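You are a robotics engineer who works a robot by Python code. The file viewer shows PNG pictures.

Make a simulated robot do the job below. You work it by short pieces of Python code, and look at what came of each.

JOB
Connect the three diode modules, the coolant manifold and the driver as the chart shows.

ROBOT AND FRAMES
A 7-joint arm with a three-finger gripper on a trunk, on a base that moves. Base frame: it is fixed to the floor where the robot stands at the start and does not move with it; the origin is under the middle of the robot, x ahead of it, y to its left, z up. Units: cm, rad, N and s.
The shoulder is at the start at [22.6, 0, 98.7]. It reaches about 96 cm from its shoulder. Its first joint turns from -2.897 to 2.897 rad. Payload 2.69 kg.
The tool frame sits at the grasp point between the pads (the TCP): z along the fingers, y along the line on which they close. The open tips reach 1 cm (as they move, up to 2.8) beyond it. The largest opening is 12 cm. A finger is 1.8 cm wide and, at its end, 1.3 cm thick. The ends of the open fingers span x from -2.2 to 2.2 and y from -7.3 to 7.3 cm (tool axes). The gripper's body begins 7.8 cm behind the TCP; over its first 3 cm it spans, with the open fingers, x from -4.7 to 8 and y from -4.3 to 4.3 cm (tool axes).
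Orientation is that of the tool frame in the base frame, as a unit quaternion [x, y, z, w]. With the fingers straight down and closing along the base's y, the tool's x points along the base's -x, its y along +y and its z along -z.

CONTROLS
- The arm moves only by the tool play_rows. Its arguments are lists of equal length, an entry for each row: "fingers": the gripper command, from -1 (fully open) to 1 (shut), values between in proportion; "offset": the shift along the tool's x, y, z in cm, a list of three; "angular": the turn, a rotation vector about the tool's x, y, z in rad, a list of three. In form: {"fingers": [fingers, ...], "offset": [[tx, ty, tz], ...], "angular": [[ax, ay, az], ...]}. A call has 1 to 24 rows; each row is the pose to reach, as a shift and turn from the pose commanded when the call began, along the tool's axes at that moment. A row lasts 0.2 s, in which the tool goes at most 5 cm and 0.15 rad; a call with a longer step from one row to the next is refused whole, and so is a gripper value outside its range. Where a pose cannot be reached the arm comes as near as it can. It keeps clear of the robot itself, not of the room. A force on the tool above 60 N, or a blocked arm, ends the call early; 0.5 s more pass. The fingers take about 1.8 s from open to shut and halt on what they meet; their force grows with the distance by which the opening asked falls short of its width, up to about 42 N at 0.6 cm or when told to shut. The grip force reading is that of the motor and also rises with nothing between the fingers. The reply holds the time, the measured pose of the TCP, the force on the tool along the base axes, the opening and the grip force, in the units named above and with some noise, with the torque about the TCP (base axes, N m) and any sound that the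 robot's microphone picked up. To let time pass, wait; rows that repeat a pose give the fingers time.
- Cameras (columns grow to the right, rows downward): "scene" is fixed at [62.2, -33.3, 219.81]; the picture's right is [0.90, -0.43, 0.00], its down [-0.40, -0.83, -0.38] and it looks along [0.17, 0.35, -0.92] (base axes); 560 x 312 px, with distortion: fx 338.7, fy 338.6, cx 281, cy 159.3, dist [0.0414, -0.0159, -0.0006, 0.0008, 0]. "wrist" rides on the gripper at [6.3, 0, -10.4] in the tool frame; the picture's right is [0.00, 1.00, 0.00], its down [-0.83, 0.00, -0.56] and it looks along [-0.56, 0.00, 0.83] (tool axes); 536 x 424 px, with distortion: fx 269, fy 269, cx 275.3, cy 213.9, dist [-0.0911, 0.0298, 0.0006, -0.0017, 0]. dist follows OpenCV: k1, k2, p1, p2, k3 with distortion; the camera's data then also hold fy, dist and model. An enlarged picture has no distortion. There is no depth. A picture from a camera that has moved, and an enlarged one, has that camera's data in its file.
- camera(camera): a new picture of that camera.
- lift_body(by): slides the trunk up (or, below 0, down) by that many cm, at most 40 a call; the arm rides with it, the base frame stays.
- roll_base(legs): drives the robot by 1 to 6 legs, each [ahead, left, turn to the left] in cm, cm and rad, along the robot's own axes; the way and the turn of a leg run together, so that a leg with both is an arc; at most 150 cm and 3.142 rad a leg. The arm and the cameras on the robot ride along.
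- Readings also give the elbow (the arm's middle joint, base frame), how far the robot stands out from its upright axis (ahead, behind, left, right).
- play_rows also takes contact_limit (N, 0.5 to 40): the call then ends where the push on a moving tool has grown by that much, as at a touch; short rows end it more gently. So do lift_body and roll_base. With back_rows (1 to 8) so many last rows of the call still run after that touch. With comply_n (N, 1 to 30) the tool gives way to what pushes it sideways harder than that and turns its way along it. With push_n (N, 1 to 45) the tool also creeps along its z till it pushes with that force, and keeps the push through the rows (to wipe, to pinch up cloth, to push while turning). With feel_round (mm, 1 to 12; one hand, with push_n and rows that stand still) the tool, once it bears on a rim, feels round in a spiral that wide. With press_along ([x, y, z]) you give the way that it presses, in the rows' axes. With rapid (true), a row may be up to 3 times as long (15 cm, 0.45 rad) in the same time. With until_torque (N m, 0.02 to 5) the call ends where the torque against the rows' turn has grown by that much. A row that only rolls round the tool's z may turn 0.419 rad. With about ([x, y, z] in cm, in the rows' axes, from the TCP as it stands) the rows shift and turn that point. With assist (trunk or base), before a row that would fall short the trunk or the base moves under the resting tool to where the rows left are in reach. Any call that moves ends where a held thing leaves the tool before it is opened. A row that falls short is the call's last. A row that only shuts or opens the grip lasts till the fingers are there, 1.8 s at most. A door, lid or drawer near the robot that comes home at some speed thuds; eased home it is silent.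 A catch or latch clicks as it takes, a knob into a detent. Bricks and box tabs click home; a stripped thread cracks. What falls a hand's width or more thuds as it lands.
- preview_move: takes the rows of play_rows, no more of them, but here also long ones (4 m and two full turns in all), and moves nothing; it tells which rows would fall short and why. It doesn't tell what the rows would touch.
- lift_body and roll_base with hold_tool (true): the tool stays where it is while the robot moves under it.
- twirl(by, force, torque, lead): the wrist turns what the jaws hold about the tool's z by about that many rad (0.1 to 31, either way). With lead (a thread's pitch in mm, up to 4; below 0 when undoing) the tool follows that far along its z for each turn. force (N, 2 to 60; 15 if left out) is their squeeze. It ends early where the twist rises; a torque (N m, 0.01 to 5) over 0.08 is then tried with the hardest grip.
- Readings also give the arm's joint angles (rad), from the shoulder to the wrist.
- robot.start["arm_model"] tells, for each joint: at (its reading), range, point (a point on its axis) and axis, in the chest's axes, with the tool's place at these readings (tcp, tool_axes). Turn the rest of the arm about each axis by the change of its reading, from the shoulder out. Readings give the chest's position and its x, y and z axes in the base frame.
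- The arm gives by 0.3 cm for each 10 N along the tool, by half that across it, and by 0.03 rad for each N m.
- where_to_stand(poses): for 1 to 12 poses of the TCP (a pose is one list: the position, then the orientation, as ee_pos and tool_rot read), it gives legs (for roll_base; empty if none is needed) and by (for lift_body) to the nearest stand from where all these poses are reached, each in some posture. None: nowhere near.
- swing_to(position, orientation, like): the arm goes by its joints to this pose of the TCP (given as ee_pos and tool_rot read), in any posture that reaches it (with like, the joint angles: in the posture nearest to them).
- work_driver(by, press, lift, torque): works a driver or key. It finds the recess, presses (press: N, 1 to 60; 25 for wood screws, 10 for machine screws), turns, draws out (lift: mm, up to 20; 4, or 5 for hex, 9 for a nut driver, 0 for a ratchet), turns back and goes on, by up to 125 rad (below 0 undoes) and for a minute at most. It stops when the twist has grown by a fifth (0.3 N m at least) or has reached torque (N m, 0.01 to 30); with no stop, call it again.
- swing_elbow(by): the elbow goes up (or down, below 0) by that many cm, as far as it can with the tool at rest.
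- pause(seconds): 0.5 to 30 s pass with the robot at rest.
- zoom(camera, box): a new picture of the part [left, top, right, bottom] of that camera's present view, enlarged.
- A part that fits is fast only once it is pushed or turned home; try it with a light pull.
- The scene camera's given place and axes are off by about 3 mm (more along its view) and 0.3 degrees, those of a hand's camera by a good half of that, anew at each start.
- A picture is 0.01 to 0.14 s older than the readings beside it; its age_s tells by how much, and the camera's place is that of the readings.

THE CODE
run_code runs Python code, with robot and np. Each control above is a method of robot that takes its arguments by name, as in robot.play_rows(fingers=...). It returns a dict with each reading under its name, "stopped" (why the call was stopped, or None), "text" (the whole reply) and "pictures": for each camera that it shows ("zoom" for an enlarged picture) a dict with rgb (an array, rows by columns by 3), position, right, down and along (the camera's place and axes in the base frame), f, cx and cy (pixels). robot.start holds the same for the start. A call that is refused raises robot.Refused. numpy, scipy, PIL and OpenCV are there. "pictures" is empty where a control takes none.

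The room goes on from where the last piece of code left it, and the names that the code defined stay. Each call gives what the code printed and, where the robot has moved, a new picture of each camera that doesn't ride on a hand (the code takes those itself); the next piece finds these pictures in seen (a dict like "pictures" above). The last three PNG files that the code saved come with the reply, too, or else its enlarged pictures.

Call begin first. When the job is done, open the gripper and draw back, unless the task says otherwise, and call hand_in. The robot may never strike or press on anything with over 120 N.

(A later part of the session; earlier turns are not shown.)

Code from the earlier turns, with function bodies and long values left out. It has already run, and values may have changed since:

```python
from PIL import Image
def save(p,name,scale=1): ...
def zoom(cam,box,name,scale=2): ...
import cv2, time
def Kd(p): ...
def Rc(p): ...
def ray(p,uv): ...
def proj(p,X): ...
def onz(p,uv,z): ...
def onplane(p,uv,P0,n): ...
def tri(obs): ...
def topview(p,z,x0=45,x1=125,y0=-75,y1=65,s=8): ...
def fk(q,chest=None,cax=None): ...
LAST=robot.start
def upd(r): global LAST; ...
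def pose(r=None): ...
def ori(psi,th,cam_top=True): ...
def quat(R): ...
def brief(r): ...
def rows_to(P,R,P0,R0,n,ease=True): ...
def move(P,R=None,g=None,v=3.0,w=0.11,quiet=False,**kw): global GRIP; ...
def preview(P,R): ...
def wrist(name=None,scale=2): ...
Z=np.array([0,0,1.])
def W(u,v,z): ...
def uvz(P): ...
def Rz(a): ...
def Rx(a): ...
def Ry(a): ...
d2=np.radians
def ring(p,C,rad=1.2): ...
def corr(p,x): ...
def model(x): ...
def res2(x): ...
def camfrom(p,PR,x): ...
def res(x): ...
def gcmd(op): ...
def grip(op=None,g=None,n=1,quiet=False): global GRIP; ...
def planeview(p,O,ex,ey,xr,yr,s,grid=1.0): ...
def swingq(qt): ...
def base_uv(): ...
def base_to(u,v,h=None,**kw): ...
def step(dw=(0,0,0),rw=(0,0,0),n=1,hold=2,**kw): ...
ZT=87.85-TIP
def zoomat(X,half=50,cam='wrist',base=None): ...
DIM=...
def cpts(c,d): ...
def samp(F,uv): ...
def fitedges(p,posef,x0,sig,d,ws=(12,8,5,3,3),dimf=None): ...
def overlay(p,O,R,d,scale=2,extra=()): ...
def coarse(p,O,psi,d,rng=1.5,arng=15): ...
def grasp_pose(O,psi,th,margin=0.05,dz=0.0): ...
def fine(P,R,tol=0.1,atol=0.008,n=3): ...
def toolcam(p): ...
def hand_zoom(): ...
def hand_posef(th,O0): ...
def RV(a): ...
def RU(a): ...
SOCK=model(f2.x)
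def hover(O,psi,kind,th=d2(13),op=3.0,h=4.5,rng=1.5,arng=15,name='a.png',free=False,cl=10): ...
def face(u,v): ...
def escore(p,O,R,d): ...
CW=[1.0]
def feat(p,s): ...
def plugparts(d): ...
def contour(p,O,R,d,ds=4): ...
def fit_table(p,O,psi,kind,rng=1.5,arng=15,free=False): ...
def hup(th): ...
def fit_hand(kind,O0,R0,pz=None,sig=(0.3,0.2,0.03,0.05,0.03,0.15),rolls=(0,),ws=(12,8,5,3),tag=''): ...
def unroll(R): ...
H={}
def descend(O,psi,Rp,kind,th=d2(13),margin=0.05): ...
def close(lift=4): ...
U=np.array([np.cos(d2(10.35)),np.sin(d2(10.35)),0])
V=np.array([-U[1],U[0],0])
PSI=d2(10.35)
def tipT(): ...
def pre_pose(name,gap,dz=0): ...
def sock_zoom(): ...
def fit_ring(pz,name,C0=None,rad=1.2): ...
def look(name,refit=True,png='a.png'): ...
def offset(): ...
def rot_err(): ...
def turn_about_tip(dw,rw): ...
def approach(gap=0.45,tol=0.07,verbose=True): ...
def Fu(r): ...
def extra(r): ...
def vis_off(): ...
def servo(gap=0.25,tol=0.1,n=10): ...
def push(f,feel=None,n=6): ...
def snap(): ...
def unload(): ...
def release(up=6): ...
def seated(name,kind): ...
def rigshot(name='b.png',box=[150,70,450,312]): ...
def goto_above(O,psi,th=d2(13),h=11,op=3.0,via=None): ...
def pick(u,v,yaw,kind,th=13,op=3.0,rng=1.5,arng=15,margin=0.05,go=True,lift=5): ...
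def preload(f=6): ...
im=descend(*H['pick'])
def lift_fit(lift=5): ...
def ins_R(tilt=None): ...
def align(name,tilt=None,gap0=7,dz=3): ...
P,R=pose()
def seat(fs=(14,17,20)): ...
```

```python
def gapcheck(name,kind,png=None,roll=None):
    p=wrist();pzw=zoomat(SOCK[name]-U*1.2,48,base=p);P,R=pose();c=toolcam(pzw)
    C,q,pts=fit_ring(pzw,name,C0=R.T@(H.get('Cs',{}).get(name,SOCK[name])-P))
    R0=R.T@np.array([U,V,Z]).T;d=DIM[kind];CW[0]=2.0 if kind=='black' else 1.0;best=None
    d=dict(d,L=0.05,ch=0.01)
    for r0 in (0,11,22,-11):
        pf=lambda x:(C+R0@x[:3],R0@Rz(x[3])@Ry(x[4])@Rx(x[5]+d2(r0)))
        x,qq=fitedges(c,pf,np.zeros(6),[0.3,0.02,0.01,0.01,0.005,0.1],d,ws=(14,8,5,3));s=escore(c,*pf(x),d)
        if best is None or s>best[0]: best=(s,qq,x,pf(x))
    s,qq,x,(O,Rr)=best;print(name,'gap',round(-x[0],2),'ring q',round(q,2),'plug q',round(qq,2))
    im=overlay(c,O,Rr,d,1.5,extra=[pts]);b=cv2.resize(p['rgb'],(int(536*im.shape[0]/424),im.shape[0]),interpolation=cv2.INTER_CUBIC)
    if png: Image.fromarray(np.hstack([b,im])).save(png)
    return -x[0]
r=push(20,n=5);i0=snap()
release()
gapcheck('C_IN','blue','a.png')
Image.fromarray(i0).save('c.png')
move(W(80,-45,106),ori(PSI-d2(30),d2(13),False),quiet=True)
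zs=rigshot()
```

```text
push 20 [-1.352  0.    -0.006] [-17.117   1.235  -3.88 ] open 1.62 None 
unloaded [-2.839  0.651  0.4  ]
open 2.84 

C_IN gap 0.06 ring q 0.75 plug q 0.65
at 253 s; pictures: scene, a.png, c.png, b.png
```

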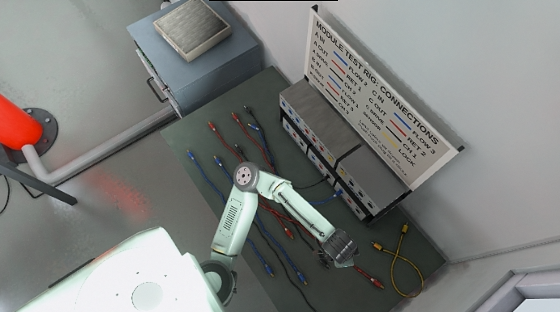

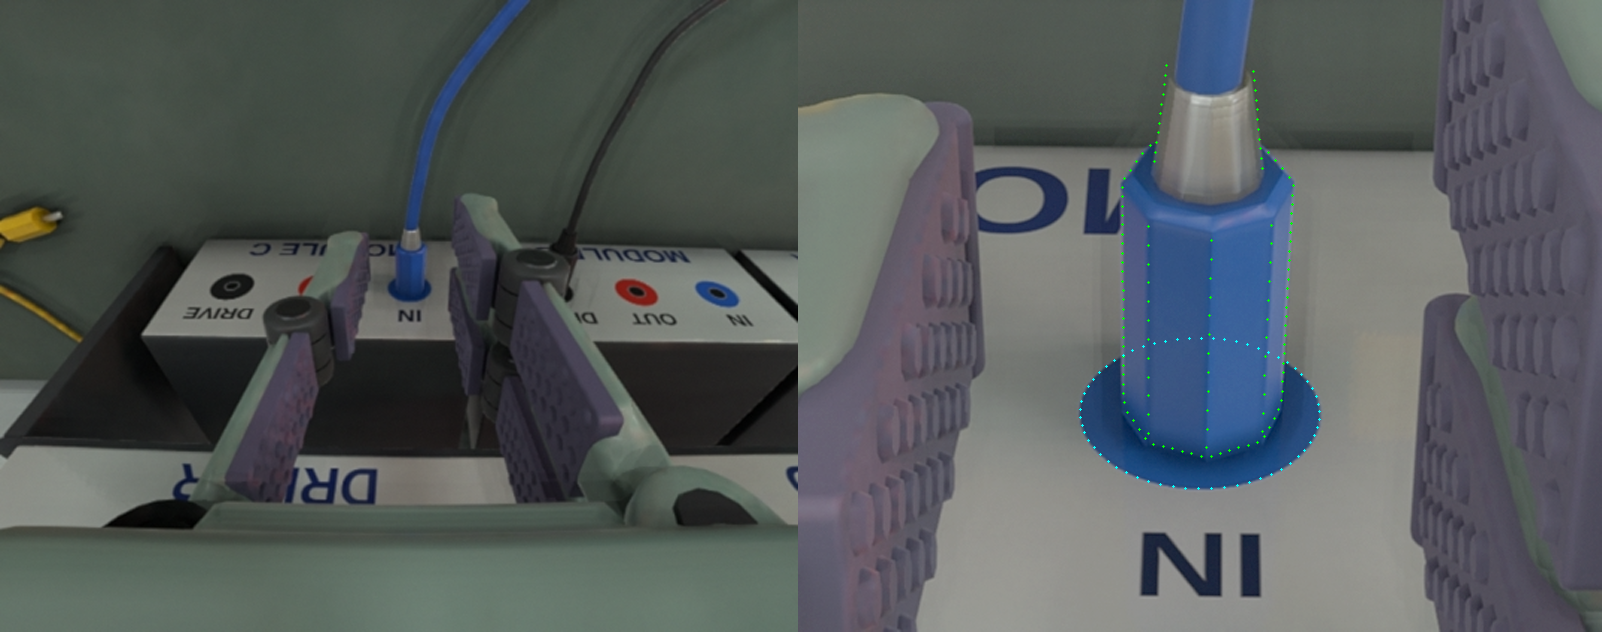

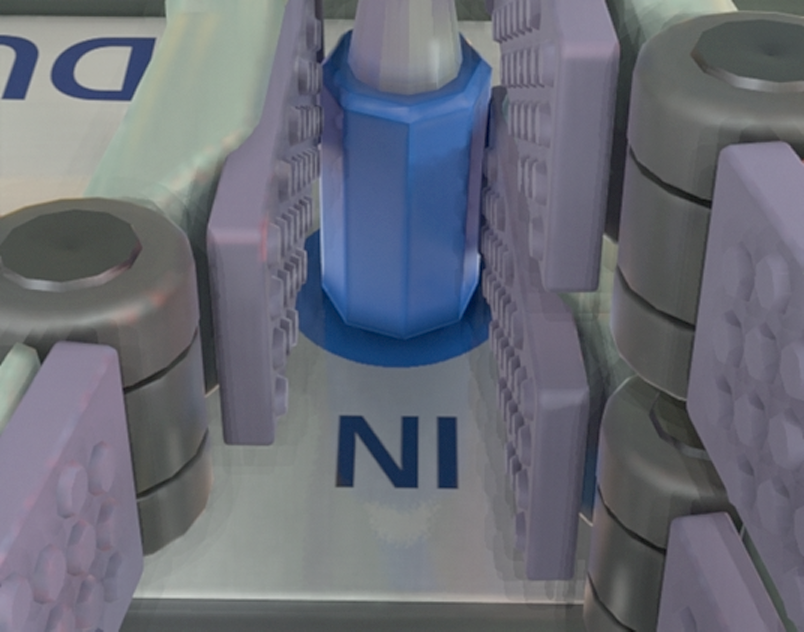

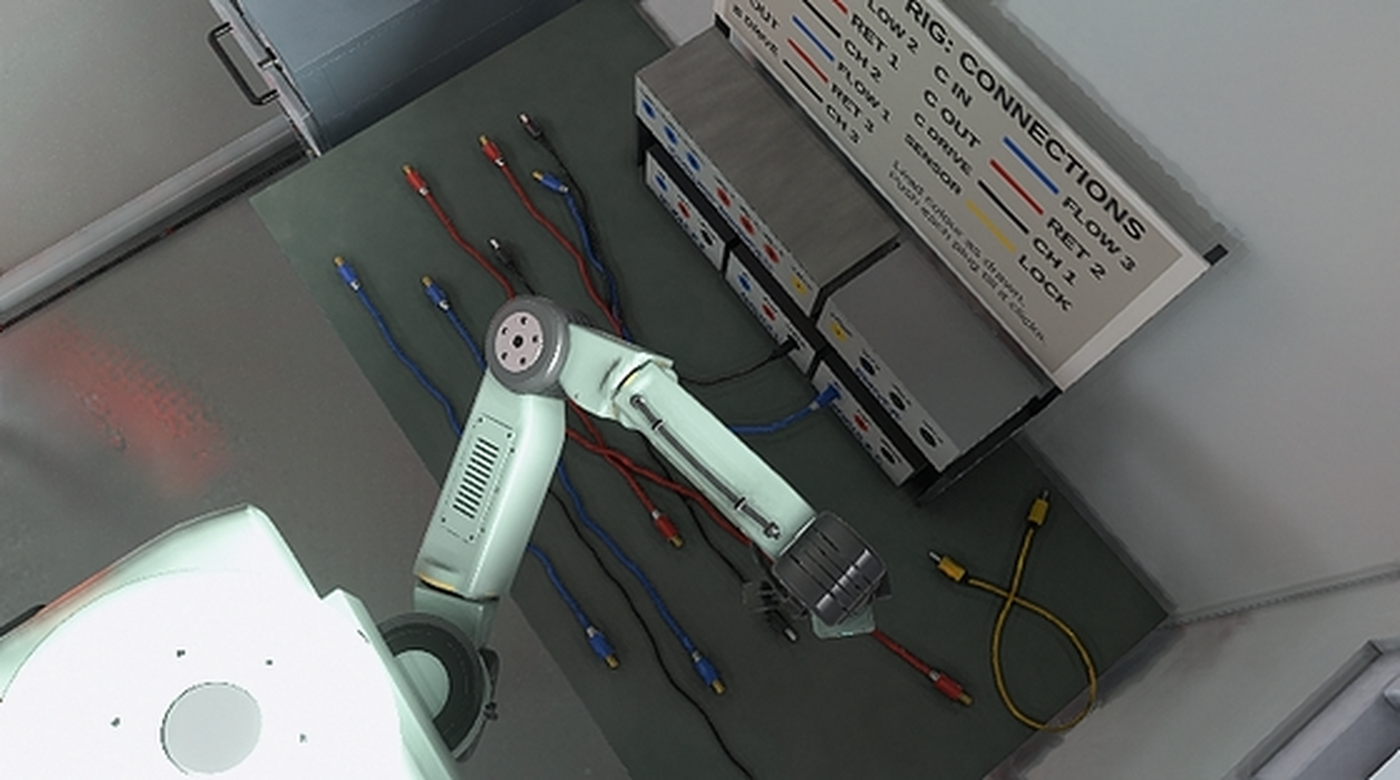

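```python
def look_plug(u,v,yaw,kind,th=11,op=2.6,rng=1.5,arng=15,go=True,margin=0.0):
    th=d2(th);O=face(u,v);psi=PSI+d2(yaw)
    if go: goto_above(O,psi,th,op=op)
    O1,psi1,Rp=hover(O,psi,kind,th,op,rng=rng,arng=arng,name='b.png')
    if np.linalg.norm(O1-O)>0.9 or abs((psi1-psi+np.pi)%(2*np.pi)-np.pi)>0.12:
        O1,psi1,Rp=hover(O1,psi1,kind,th,op,rng=0.8,arng=6,name='b.png')
    H['pick']=(O1,psi1,Rp,kind,th,margin)
def take(lift=5):
    H['im0']=descend(*H['pick']);preload(5.5)
    for op in (1.9,1.45,1.1,0.7):
        r=grip(op,n=3,quiet=True)
    print('grip',r['opening'],r['gripper_force'],r['mean force'])
    if r['opening']<1.3: raise RuntimeError('lost')
    lift_fit(lift)
look_plug(82.3,-29.3,-90,'red')
```

```text
above: q [-1.152, 1.705, 1.154, 1.99, -1.998, -1.731, 0.62] elbow [ 59.523   3.31  109.97 ]
red face [ 82.544 -29.1    86.208] yaw(rel) -91.1 pitch -0.1 roll 23.0 q 0.74 s 0.378
at 259 s; pictures: scene, b.png
```

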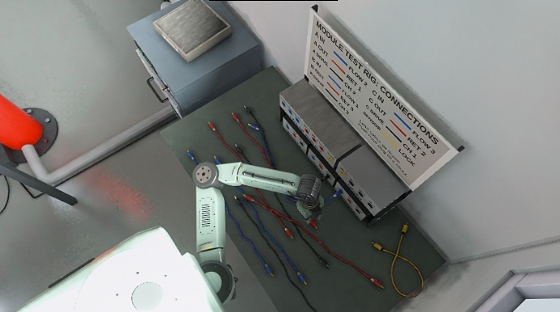

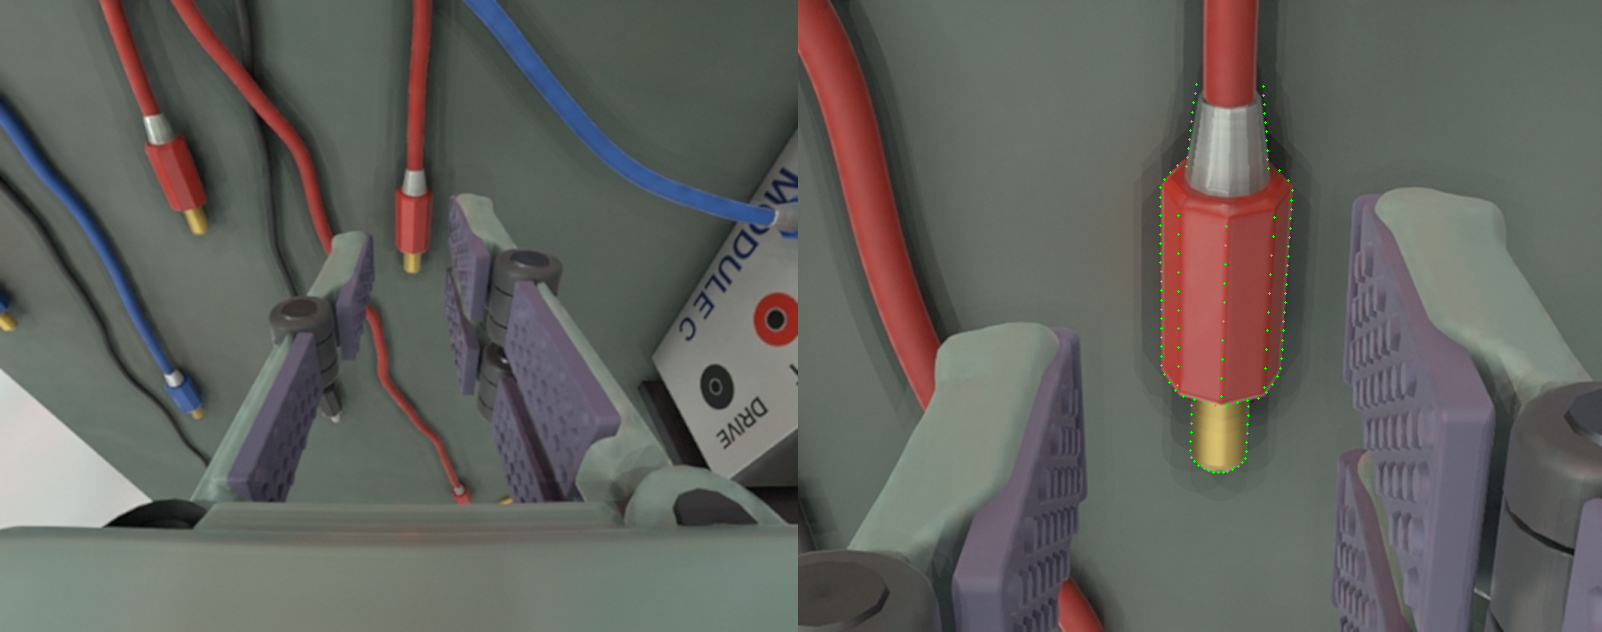

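```python
take(5)
import shutil;shutil.copy('a.png','c.png')
P,R=pose();move(P+Z*2,R,quiet=True)
align('C_OUT',11.8)
```

```text
touch True [-0.114  0.044  0.084]
hand open: face [-2.084  0.028  2.543] tip [-3.546  0.031  2.827] lean 11.0 yaw 0.1 ahead 2.53 up -2.1 q 0.76 s 0.373
preload [-0.02, -2.34, 7.2] 6 z 88.21
grip 1.63 41.9 [1.78, 1.18, 6.63]
lifted: opening 1.58 41.4 [-0.54, 0.4, 0.51] None
hand shut: face [-2.377  0.036  2.614] tip [-3.843  0.051  2.882] lean 10.4 yaw 0.6 ahead 2.81 up -2.14 q 0.68 s 0.355
q [-0.963, 1.829, 1.449, 1.937, -1.681, -1.475, -1.0] elbow [ 64.649  -1.52  113.67 ] open 1.58
hand now: face [-2.373  0.019  2.615] tip [-3.837  0.02   2.892] lean 10.7 yaw 0.0 ahead 2.82 up -2.13 q 0.68 s 0.357
C_OUT hole-tip (u,v,z) [ 2.6   -0.069 -0.007] ring q 1.0 ring-map [ 0.039 -0.042 -0.143] axis [ 1.    -0.011  0.02 ]
  vis [ 2.461 -0.069  0.102] 1.0
  vis [ 1.825  0.059 -0.034] 0.9
  vis [ 1.059 -0.053 -0.033] 0.75
  vis [ 0.509 -0.079  0.028] 0.81
  vis [ 0.355  0.    -0.064] 0.68
at 284 s; pictures: scene, c.png, a.png, b.png
```

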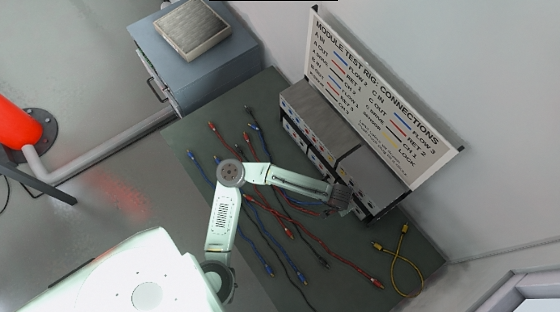

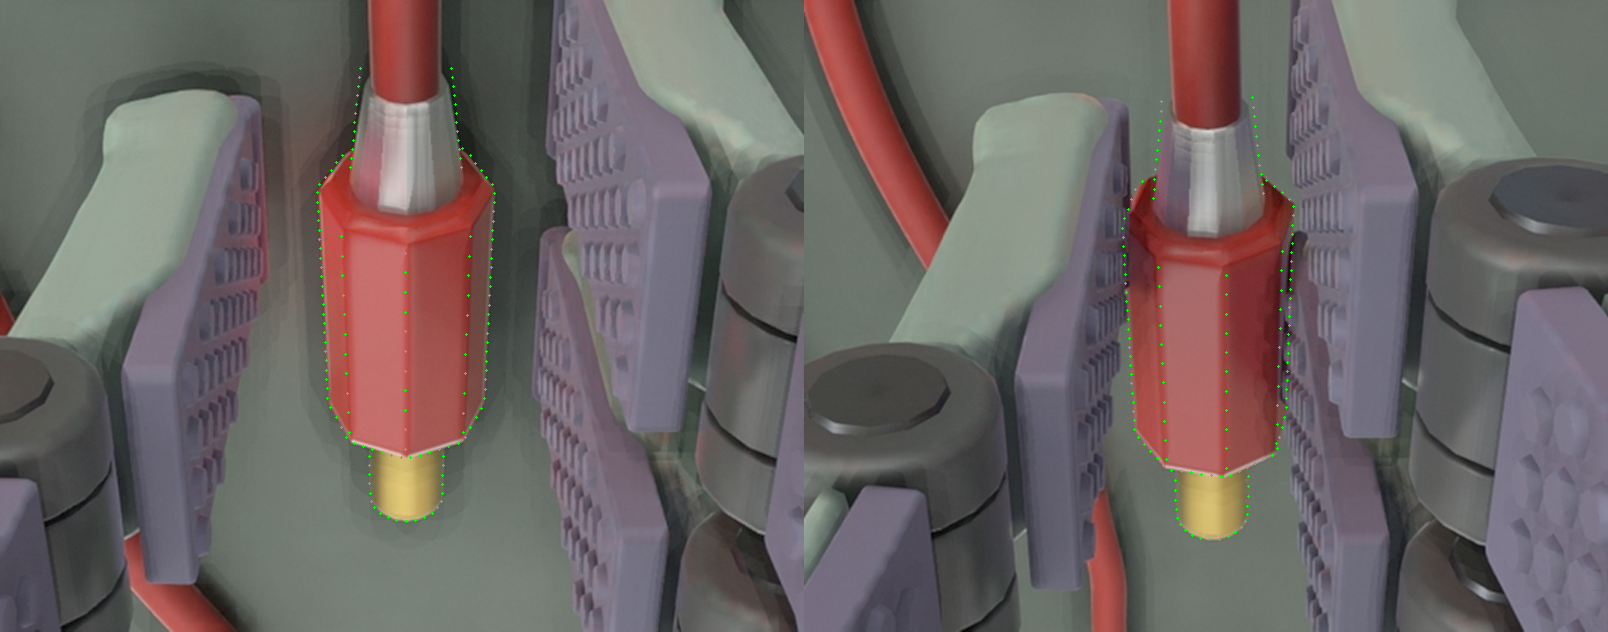

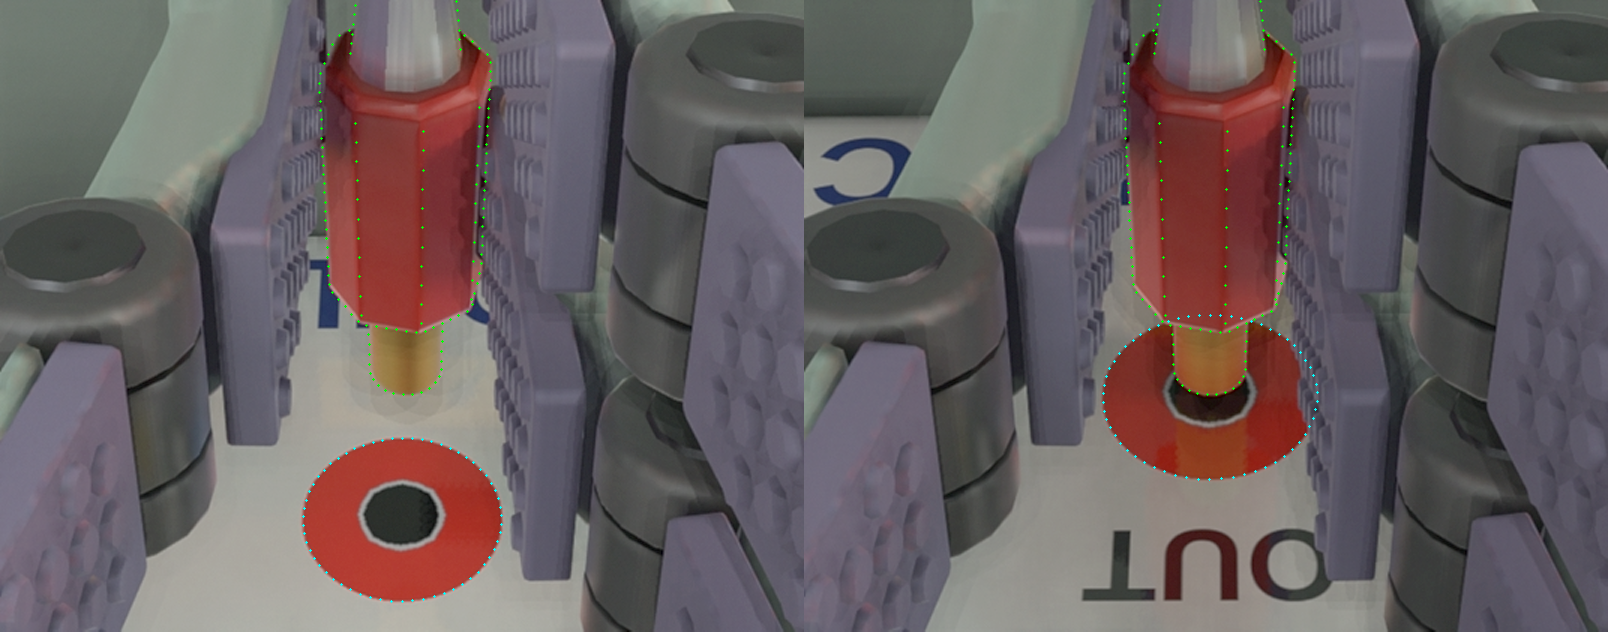

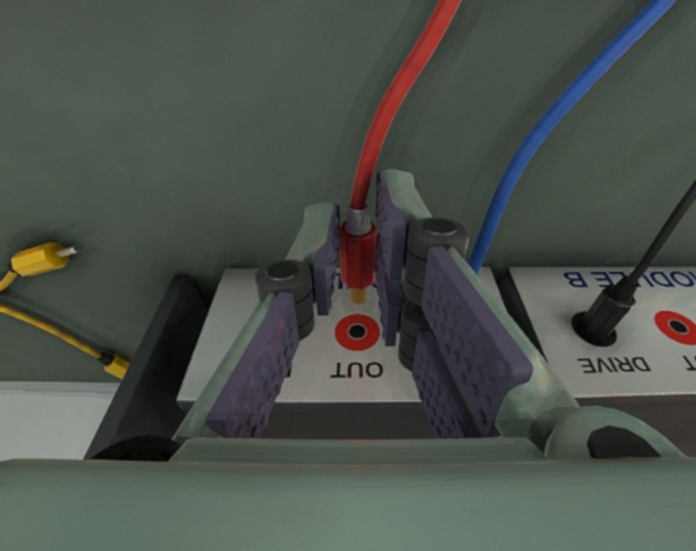

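```python
def heard(r): return 'heard' in r['text'] and 'snap' in r['text']
def seat():
    r=push(12,feel=4);ims=[snap()];ok=heard(r)
    if not ok and offset()[0]>-0.35:
        Image.fromarray(np.hstack(ims)).save('c.png');print('NOT IN');return False
    for f in (16,20,23):
        r=push(f,n=6);was=ok;ok=ok or heard(r)
        if ok and f>=20: break
    ims.append(snap());Image.fromarray(np.hstack(ims)).save('c.png');print('SNAP' if ok else 'NO SNAP','torque',uvz(r['wrist_torque']));return ok
def finish():
    if seat():
        release();gapcheck(H['name'],H['kind'],'a.png');DONE.append(H['name']);return True
DONE=['B_DRIVE','C_IN']
if finish():
    move(W(72,-55,110),ori(PSI-d2(30),d2(13),False),quiet=True)
    zs=rigshot()
```

```text
push 12 [-0.782  0.256 -0.126] [-4.855  0.358  0.35 ] open 1.58 stopped in row 6: it sank and bears again, or is held from two sides; the commanded pose is now the measured one the tool went since the first touch: [0.61, 0.07, 0.05] | stopped in row 6: it sank and bears again, or is held from two sides; the commanded pose is now the measured one
push 16 [-0.903  0.266 -0.128] [-12.573   0.619  -1.11 ] open 1.58 None 
push 20 [-1.374  0.145 -0.215] [-14.188   0.741  -0.79 ] open 1.58 None heard: snap
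SNAP torque [0.061 0.334 0.02 ]
unloaded [-3.926 -0.625 -1.   ]
open 2.79 

C_OUT gap 0.06 ring q 0.75 plug q 0.44
at 304 s; pictures: scene, c.png, a.png, b.png
```

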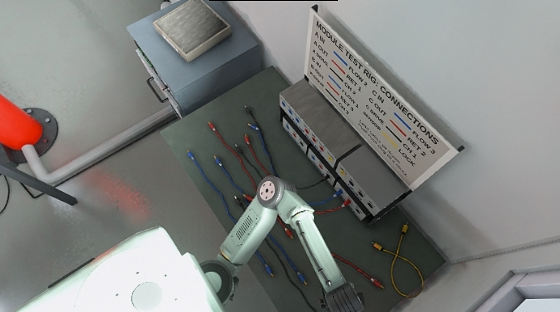

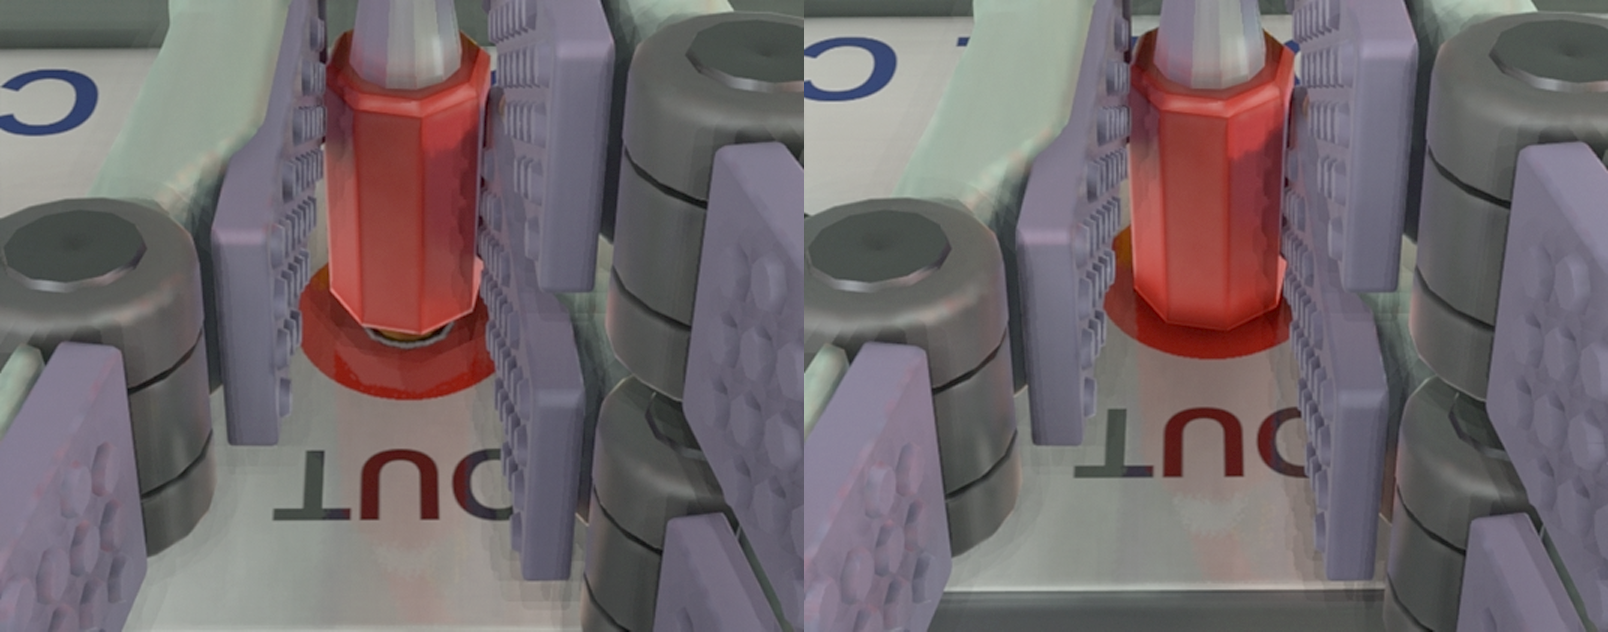

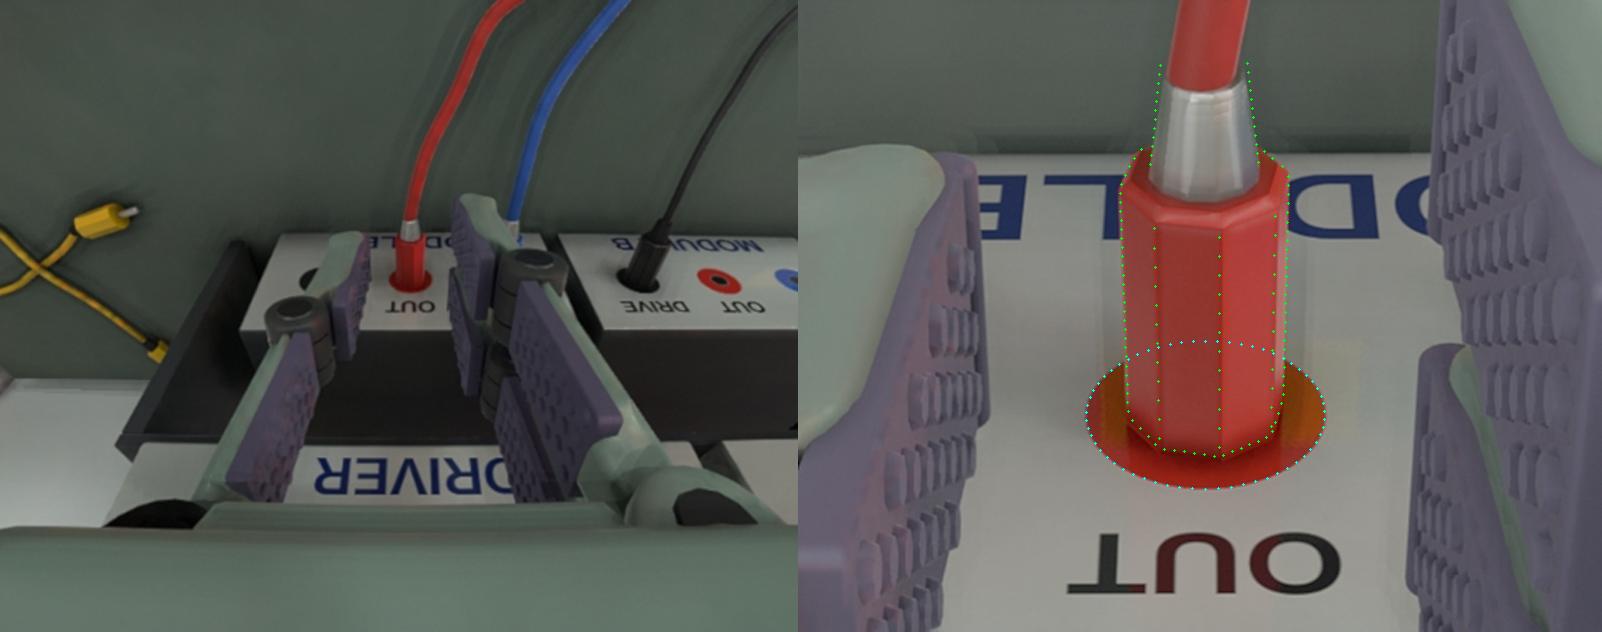

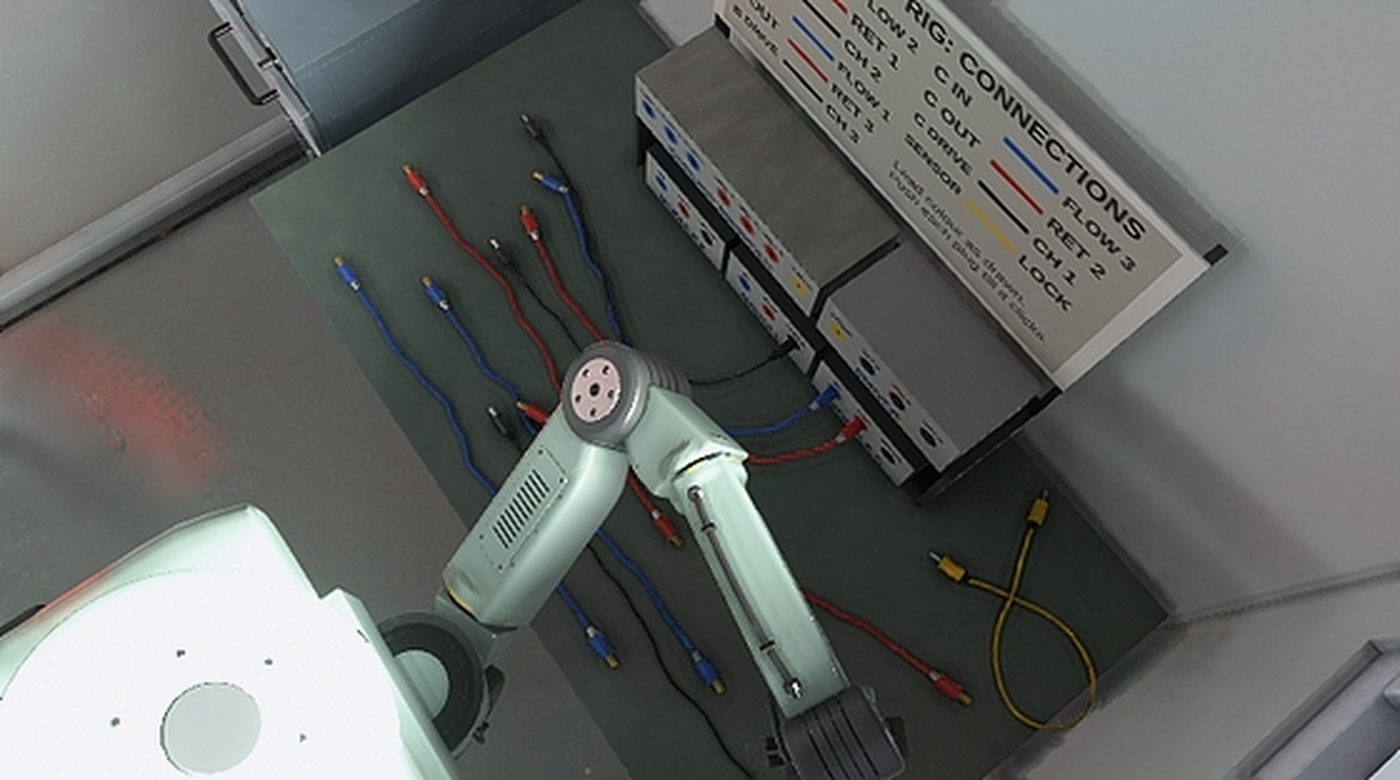

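```python
move(W(76,-25,108),ori(PSI+d2(30),d2(13),False),quiet=True)
O=face(66.5,-3.3);psi=PSI+d2(108)
goto_above(O,psi,d2(8),h=9,op=5)
p=wrist('a.png');pz=zoomat(O,60,base=p);save(pz,'c.png',1.5)
zs=rigshot()
```

```text
above: q [-1.845, 1.862, 1.173, 2.271, -1.951, -1.773, -2.402] elbow [ 35.712   6.185 115.52 ]
at 310 s; pictures: scene, a.png, c.png, b.png
```

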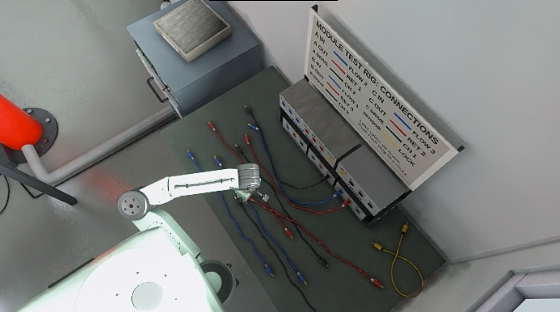

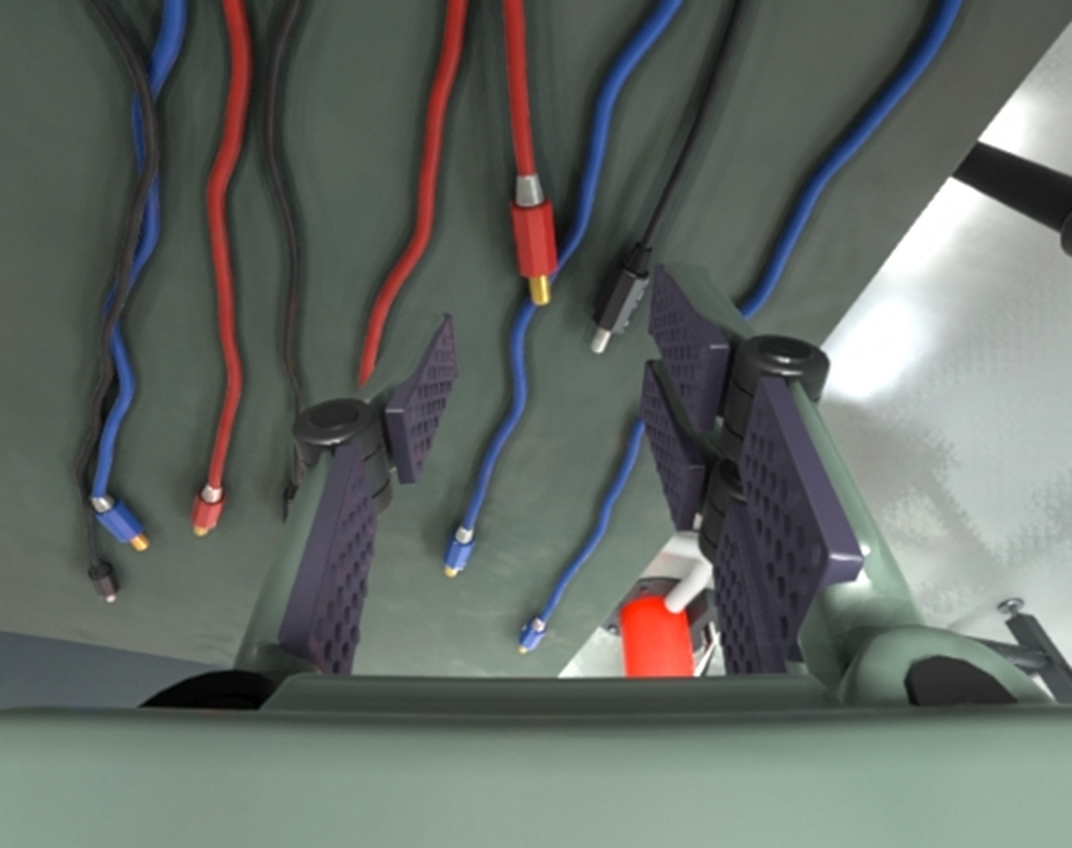

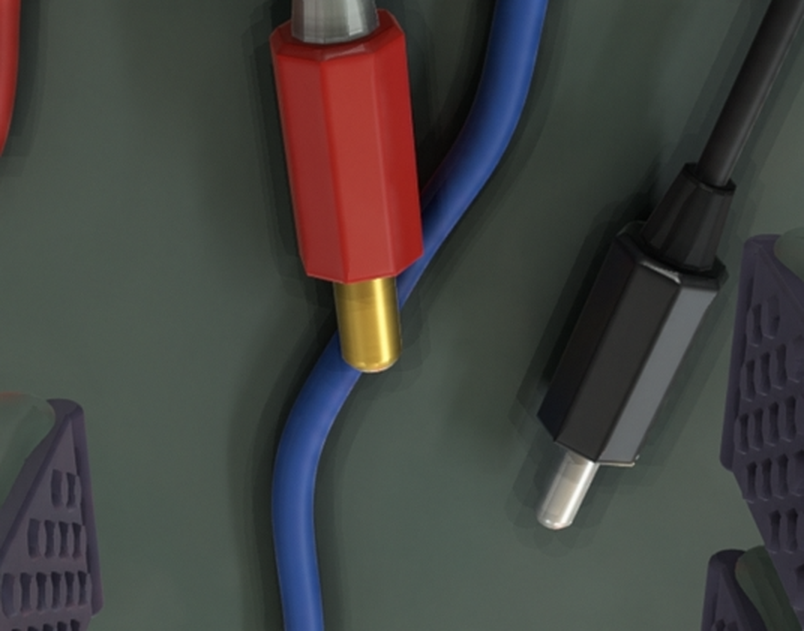

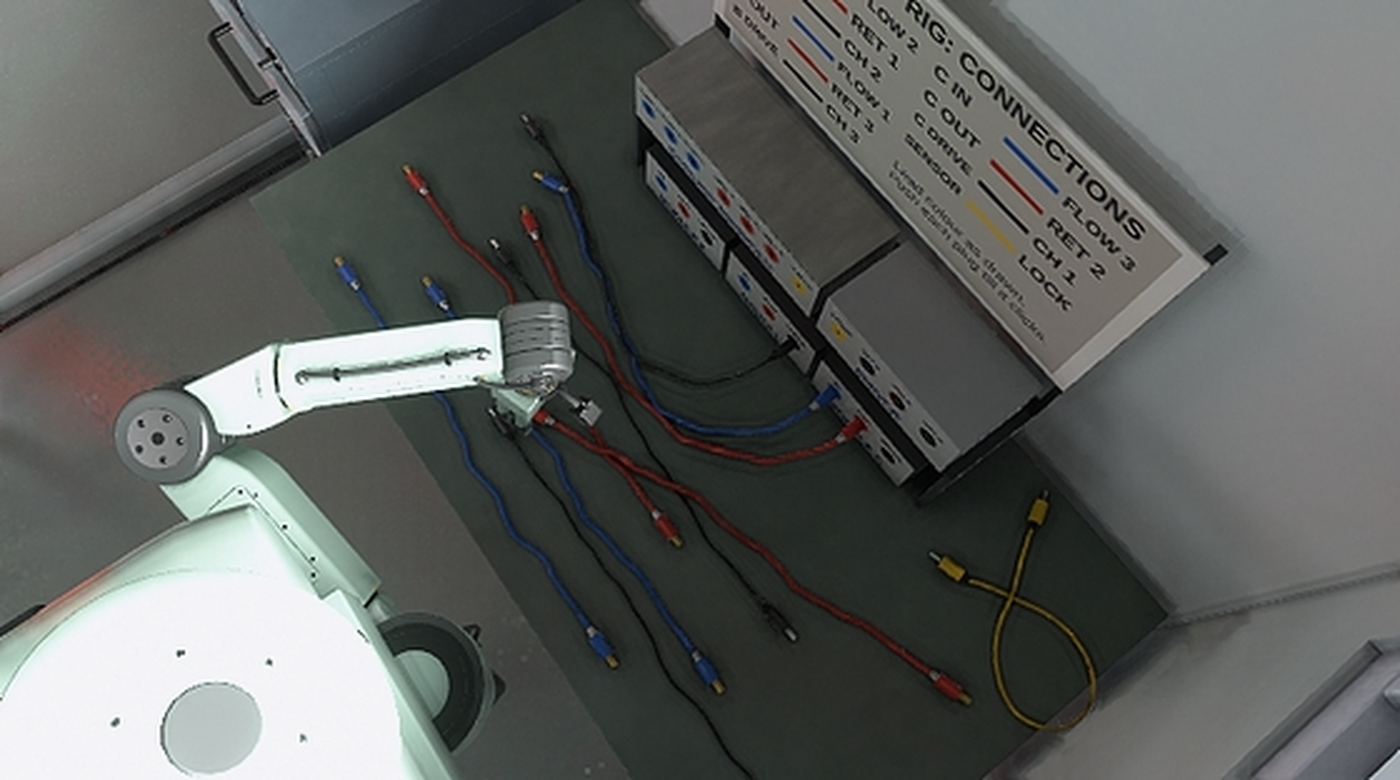

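```python
pc=camfrom(p,pose(),np.zeros(6))
Sx=robot.camera(camera='scene')['pictures']['scene']
X,e=tri([(Sx,(74,202)),(pc,(965/2,160/2))]);print('bar end',uvz(X),e)
def mapview(p,u0,u1,v0,v1,z=None,s=30,grid=2):
    return planeview(p,W(0,0,z or ZT+0.4),-V,U,(-v1,-v0),(u0,u1),s,grid)
Image.fromarray(mapview(pc,54,86,-16,22)).save('a.png')
def fit_free(pz,O,psi,kind,pitches=(0,-8,8)):
    CW[0]=2.0 if kind=='black' else 1.0;d=DIM[kind];best=None
    O=np.array(O,float);O,psi=coarse(pz,O,psi,d,1.5,15)
    for pt in pitches:
      for r0 in (0,22):
        pf=lambda x:(O+x[:3],Rz(psi+x[3])@Ry(x[4]+d2(pt))@Rx(x[5]+d2(r0)))
        x,q=fitedges(pz,pf,np.zeros(6),[0.5,0.5,0.4,0.1,0.1,0.2],d,ws=(12,8,5,3));s=escore(pz,*pf(x),d)
        if best is None or s>best[0]: best=(s,q,pf(x))
    s,q,(O,R)=best;print('face',uvz(O),'axis',uvz(R[:,0]),'yaw',np.degrees(np.arctan2(R[1,0],R[0,0])-PSI),'pitch up',np.degrees(np.arcsin(R[2,0])),q,s)
    return O,R
pzc=camfrom(pz,pose(),np.zeros(6))
O,Rp=fit_free(pzc,W(66.5,-3.3,86.6),psi,'red');Image.fromarray(overlay(pzc,O,Rp,DIM['red'],1.5)).save('b.png')
```

```text
bar end [ 39.952   0.577 106.549] [27.142 27.142]
face [67.314 -4.036 86.673] axis [-0.393  0.919 -0.035] yaw 113.15627054695496 pitch up -1.9934940496386075 0.7417840375586855 0.42558994280129187
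at 310 s; pictures: a.png, b.png
```

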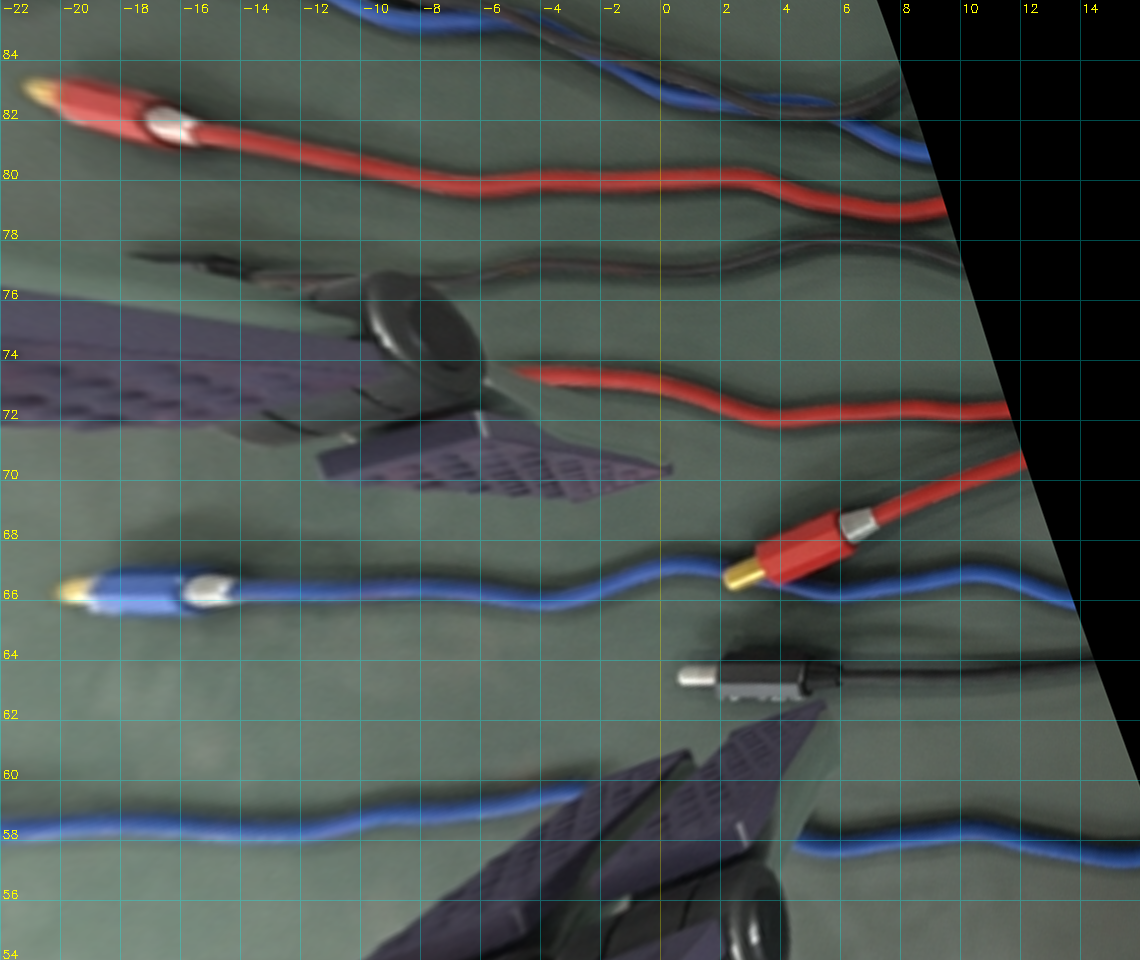

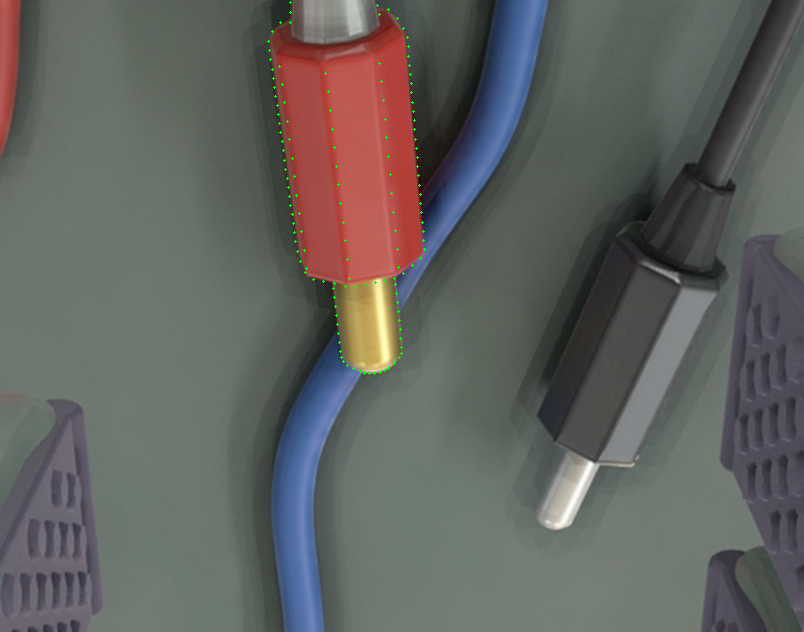

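```python
X,e=tri([(Sx,(74,202)),(pc,(1010/2,606/2))]);print('bar end',uvz(X),e, uvz(onz(Sx,(74,202),2)))
psi=np.arctan2(Rp[1,0],Rp[0,0]);th=d2(11)
Pg,Rg=grasp_pose(O,psi,th,0.0)
move(Pg+Z*3,Rg,g=gcmd(2.4),v=1.5,contact_limit=6)
upd(robot.pause(seconds=0.5))
p=wrist('a.png',1.5);pzc=camfrom(zoomat(O,70,base=p),pose(),np.zeros(6))
O,Rp=fit_free(pzc,O,psi,'red');Image.fromarray(overlay(pzc,O,Rp,DIM['red'],1.5)).save('b.png')
```

```text
bar end [ 7.115 27.819 81.597] [8.729 8.729] [-18.979  84.511   2.   ]
t=312.5 p=[68.64, 5.69, 91.19] F=[-0.4, 0.2, -0.2] open=2.38 g=0.1 q=[-1.77, 1.852, 1.353, 2.325, -1.82, -1.695, -2.56] el=[36.71, 13.42, 114.69]
  joints allow a turn about the tool's z of: [5.585, -0.349]
  err 0.36 cm 0.005 rad
face [67.498 -4.29  86.466] axis [-0.4    0.916 -0.036] yaw 113.56668537191919 pitch up -2.0862025255737993 0.7171717171717171 0.4226698182601473
at 313 s; pictures: scene, a.png, b.png
```

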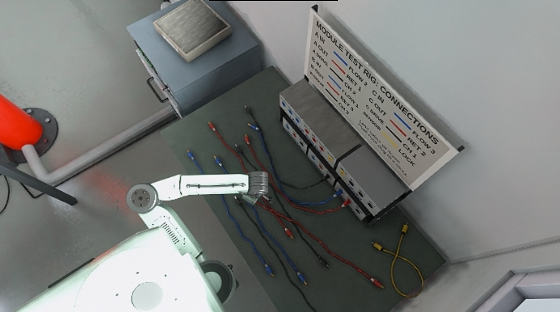

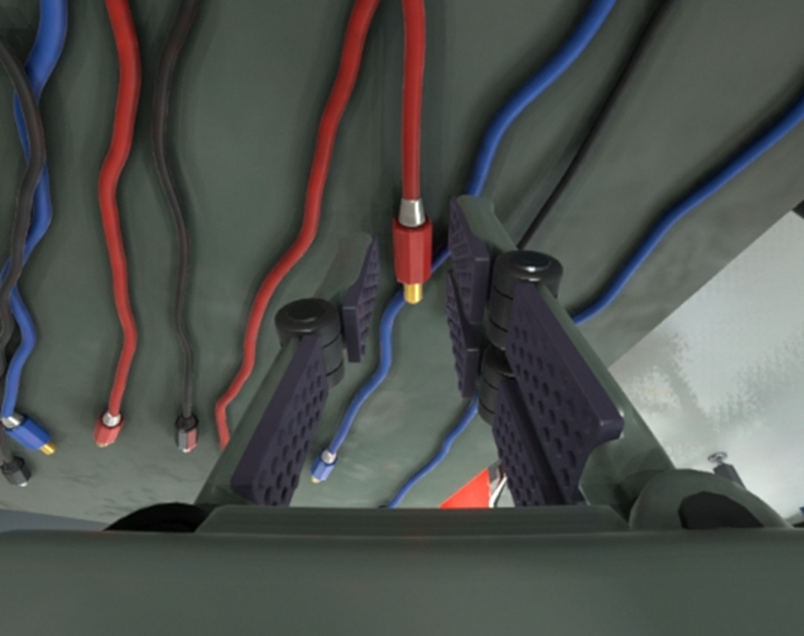

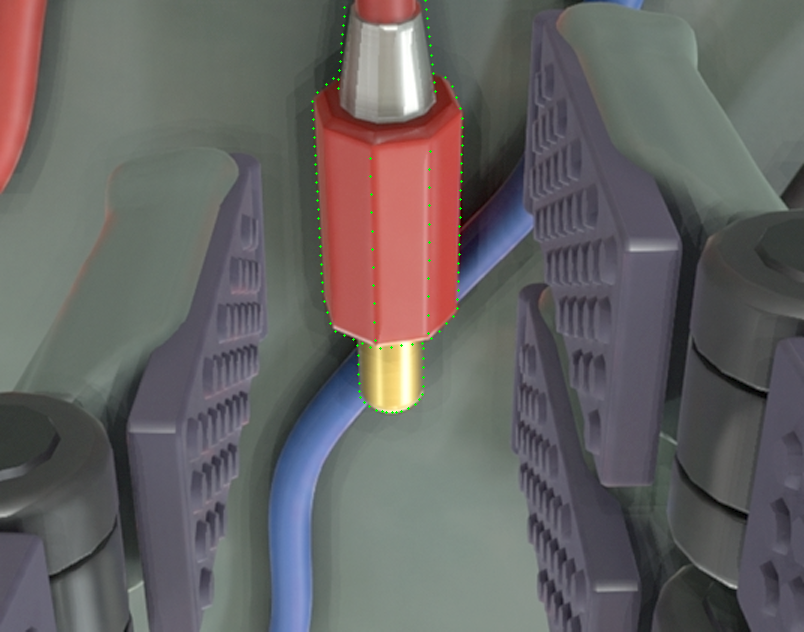

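```python
def descend(O,psi,Rp,kind,th=d2(11),margin=0.0,dz=0.0,free=False):
    Pg,Rg=grasp_pose(O,psi,th,margin,dz)
    r=move(Pg+Z*0.6,Rg,v=0.7,quiet=True,contact_limit=4)
    if r['stopped']: raise RuntimeError('stopped on descent')
    e=fine(Pg+Z*0.6,Rg)
    r=step((0,0,-1.1-dz),n=8,hold=0,contact_limit=2.8);P,R=pose();print('touch',bool(r['stopped']),uvz(P-Pg))
    R0,roll=unroll(R.T@Rp);O0=R.T@(O-P)
    O1,R1,im=fit_hand(kind,O0,R0,sig=(0.3,0.2,0.15,0.04,0.04 if free else 0.005,0.1),rolls=(roll,),tag='open')
    H.update(kind=kind,O=O1,R=R1,im0=im,th=th);return im
psi=np.arctan2(Rp[1,0],Rp[0,0])
grip(2.2,quiet=True)
im=descend(O,psi,Rp,'red',d2(10),-0.05,0.4,free=True)
preload(4)
R0,roll=unroll(H['R']);O1,R1,im2=fit_hand('red',H['O'],R0,sig=(0.3,0.2,0.2,0.04,0.04,0.1),rolls=(roll,),tag='pre');H.update(O=O1,R=R1,im0=im2)
print(uvz(pose()[0]-grasp_pose(O,psi,d2(10))[0]))
Image.fromarray(np.hstack([im,im2])).save('a.png');wrist('b.png',1.5);
```

```text
touch True [-0.183  0.08  -0.186]
hand open: face [-2.133 -0.101  2.384] tip [-3.594 -0.096  2.676] lean 11.3 yaw 0.2 ahead 2.56 up -1.92 q 0.77 s 0.41
preload [-1.89, 0.51, 5.19] 5 z 88.35
hand pre: face [-2.161 -0.031  2.267] tip [-3.622 -0.021  2.561] lean 11.4 yaw 0.4 ahead 2.57 up -1.8 q 0.76 s 0.415
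[-0.108  0.131  0.154]
at 323 s; pictures: scene, a.png, b.png
```

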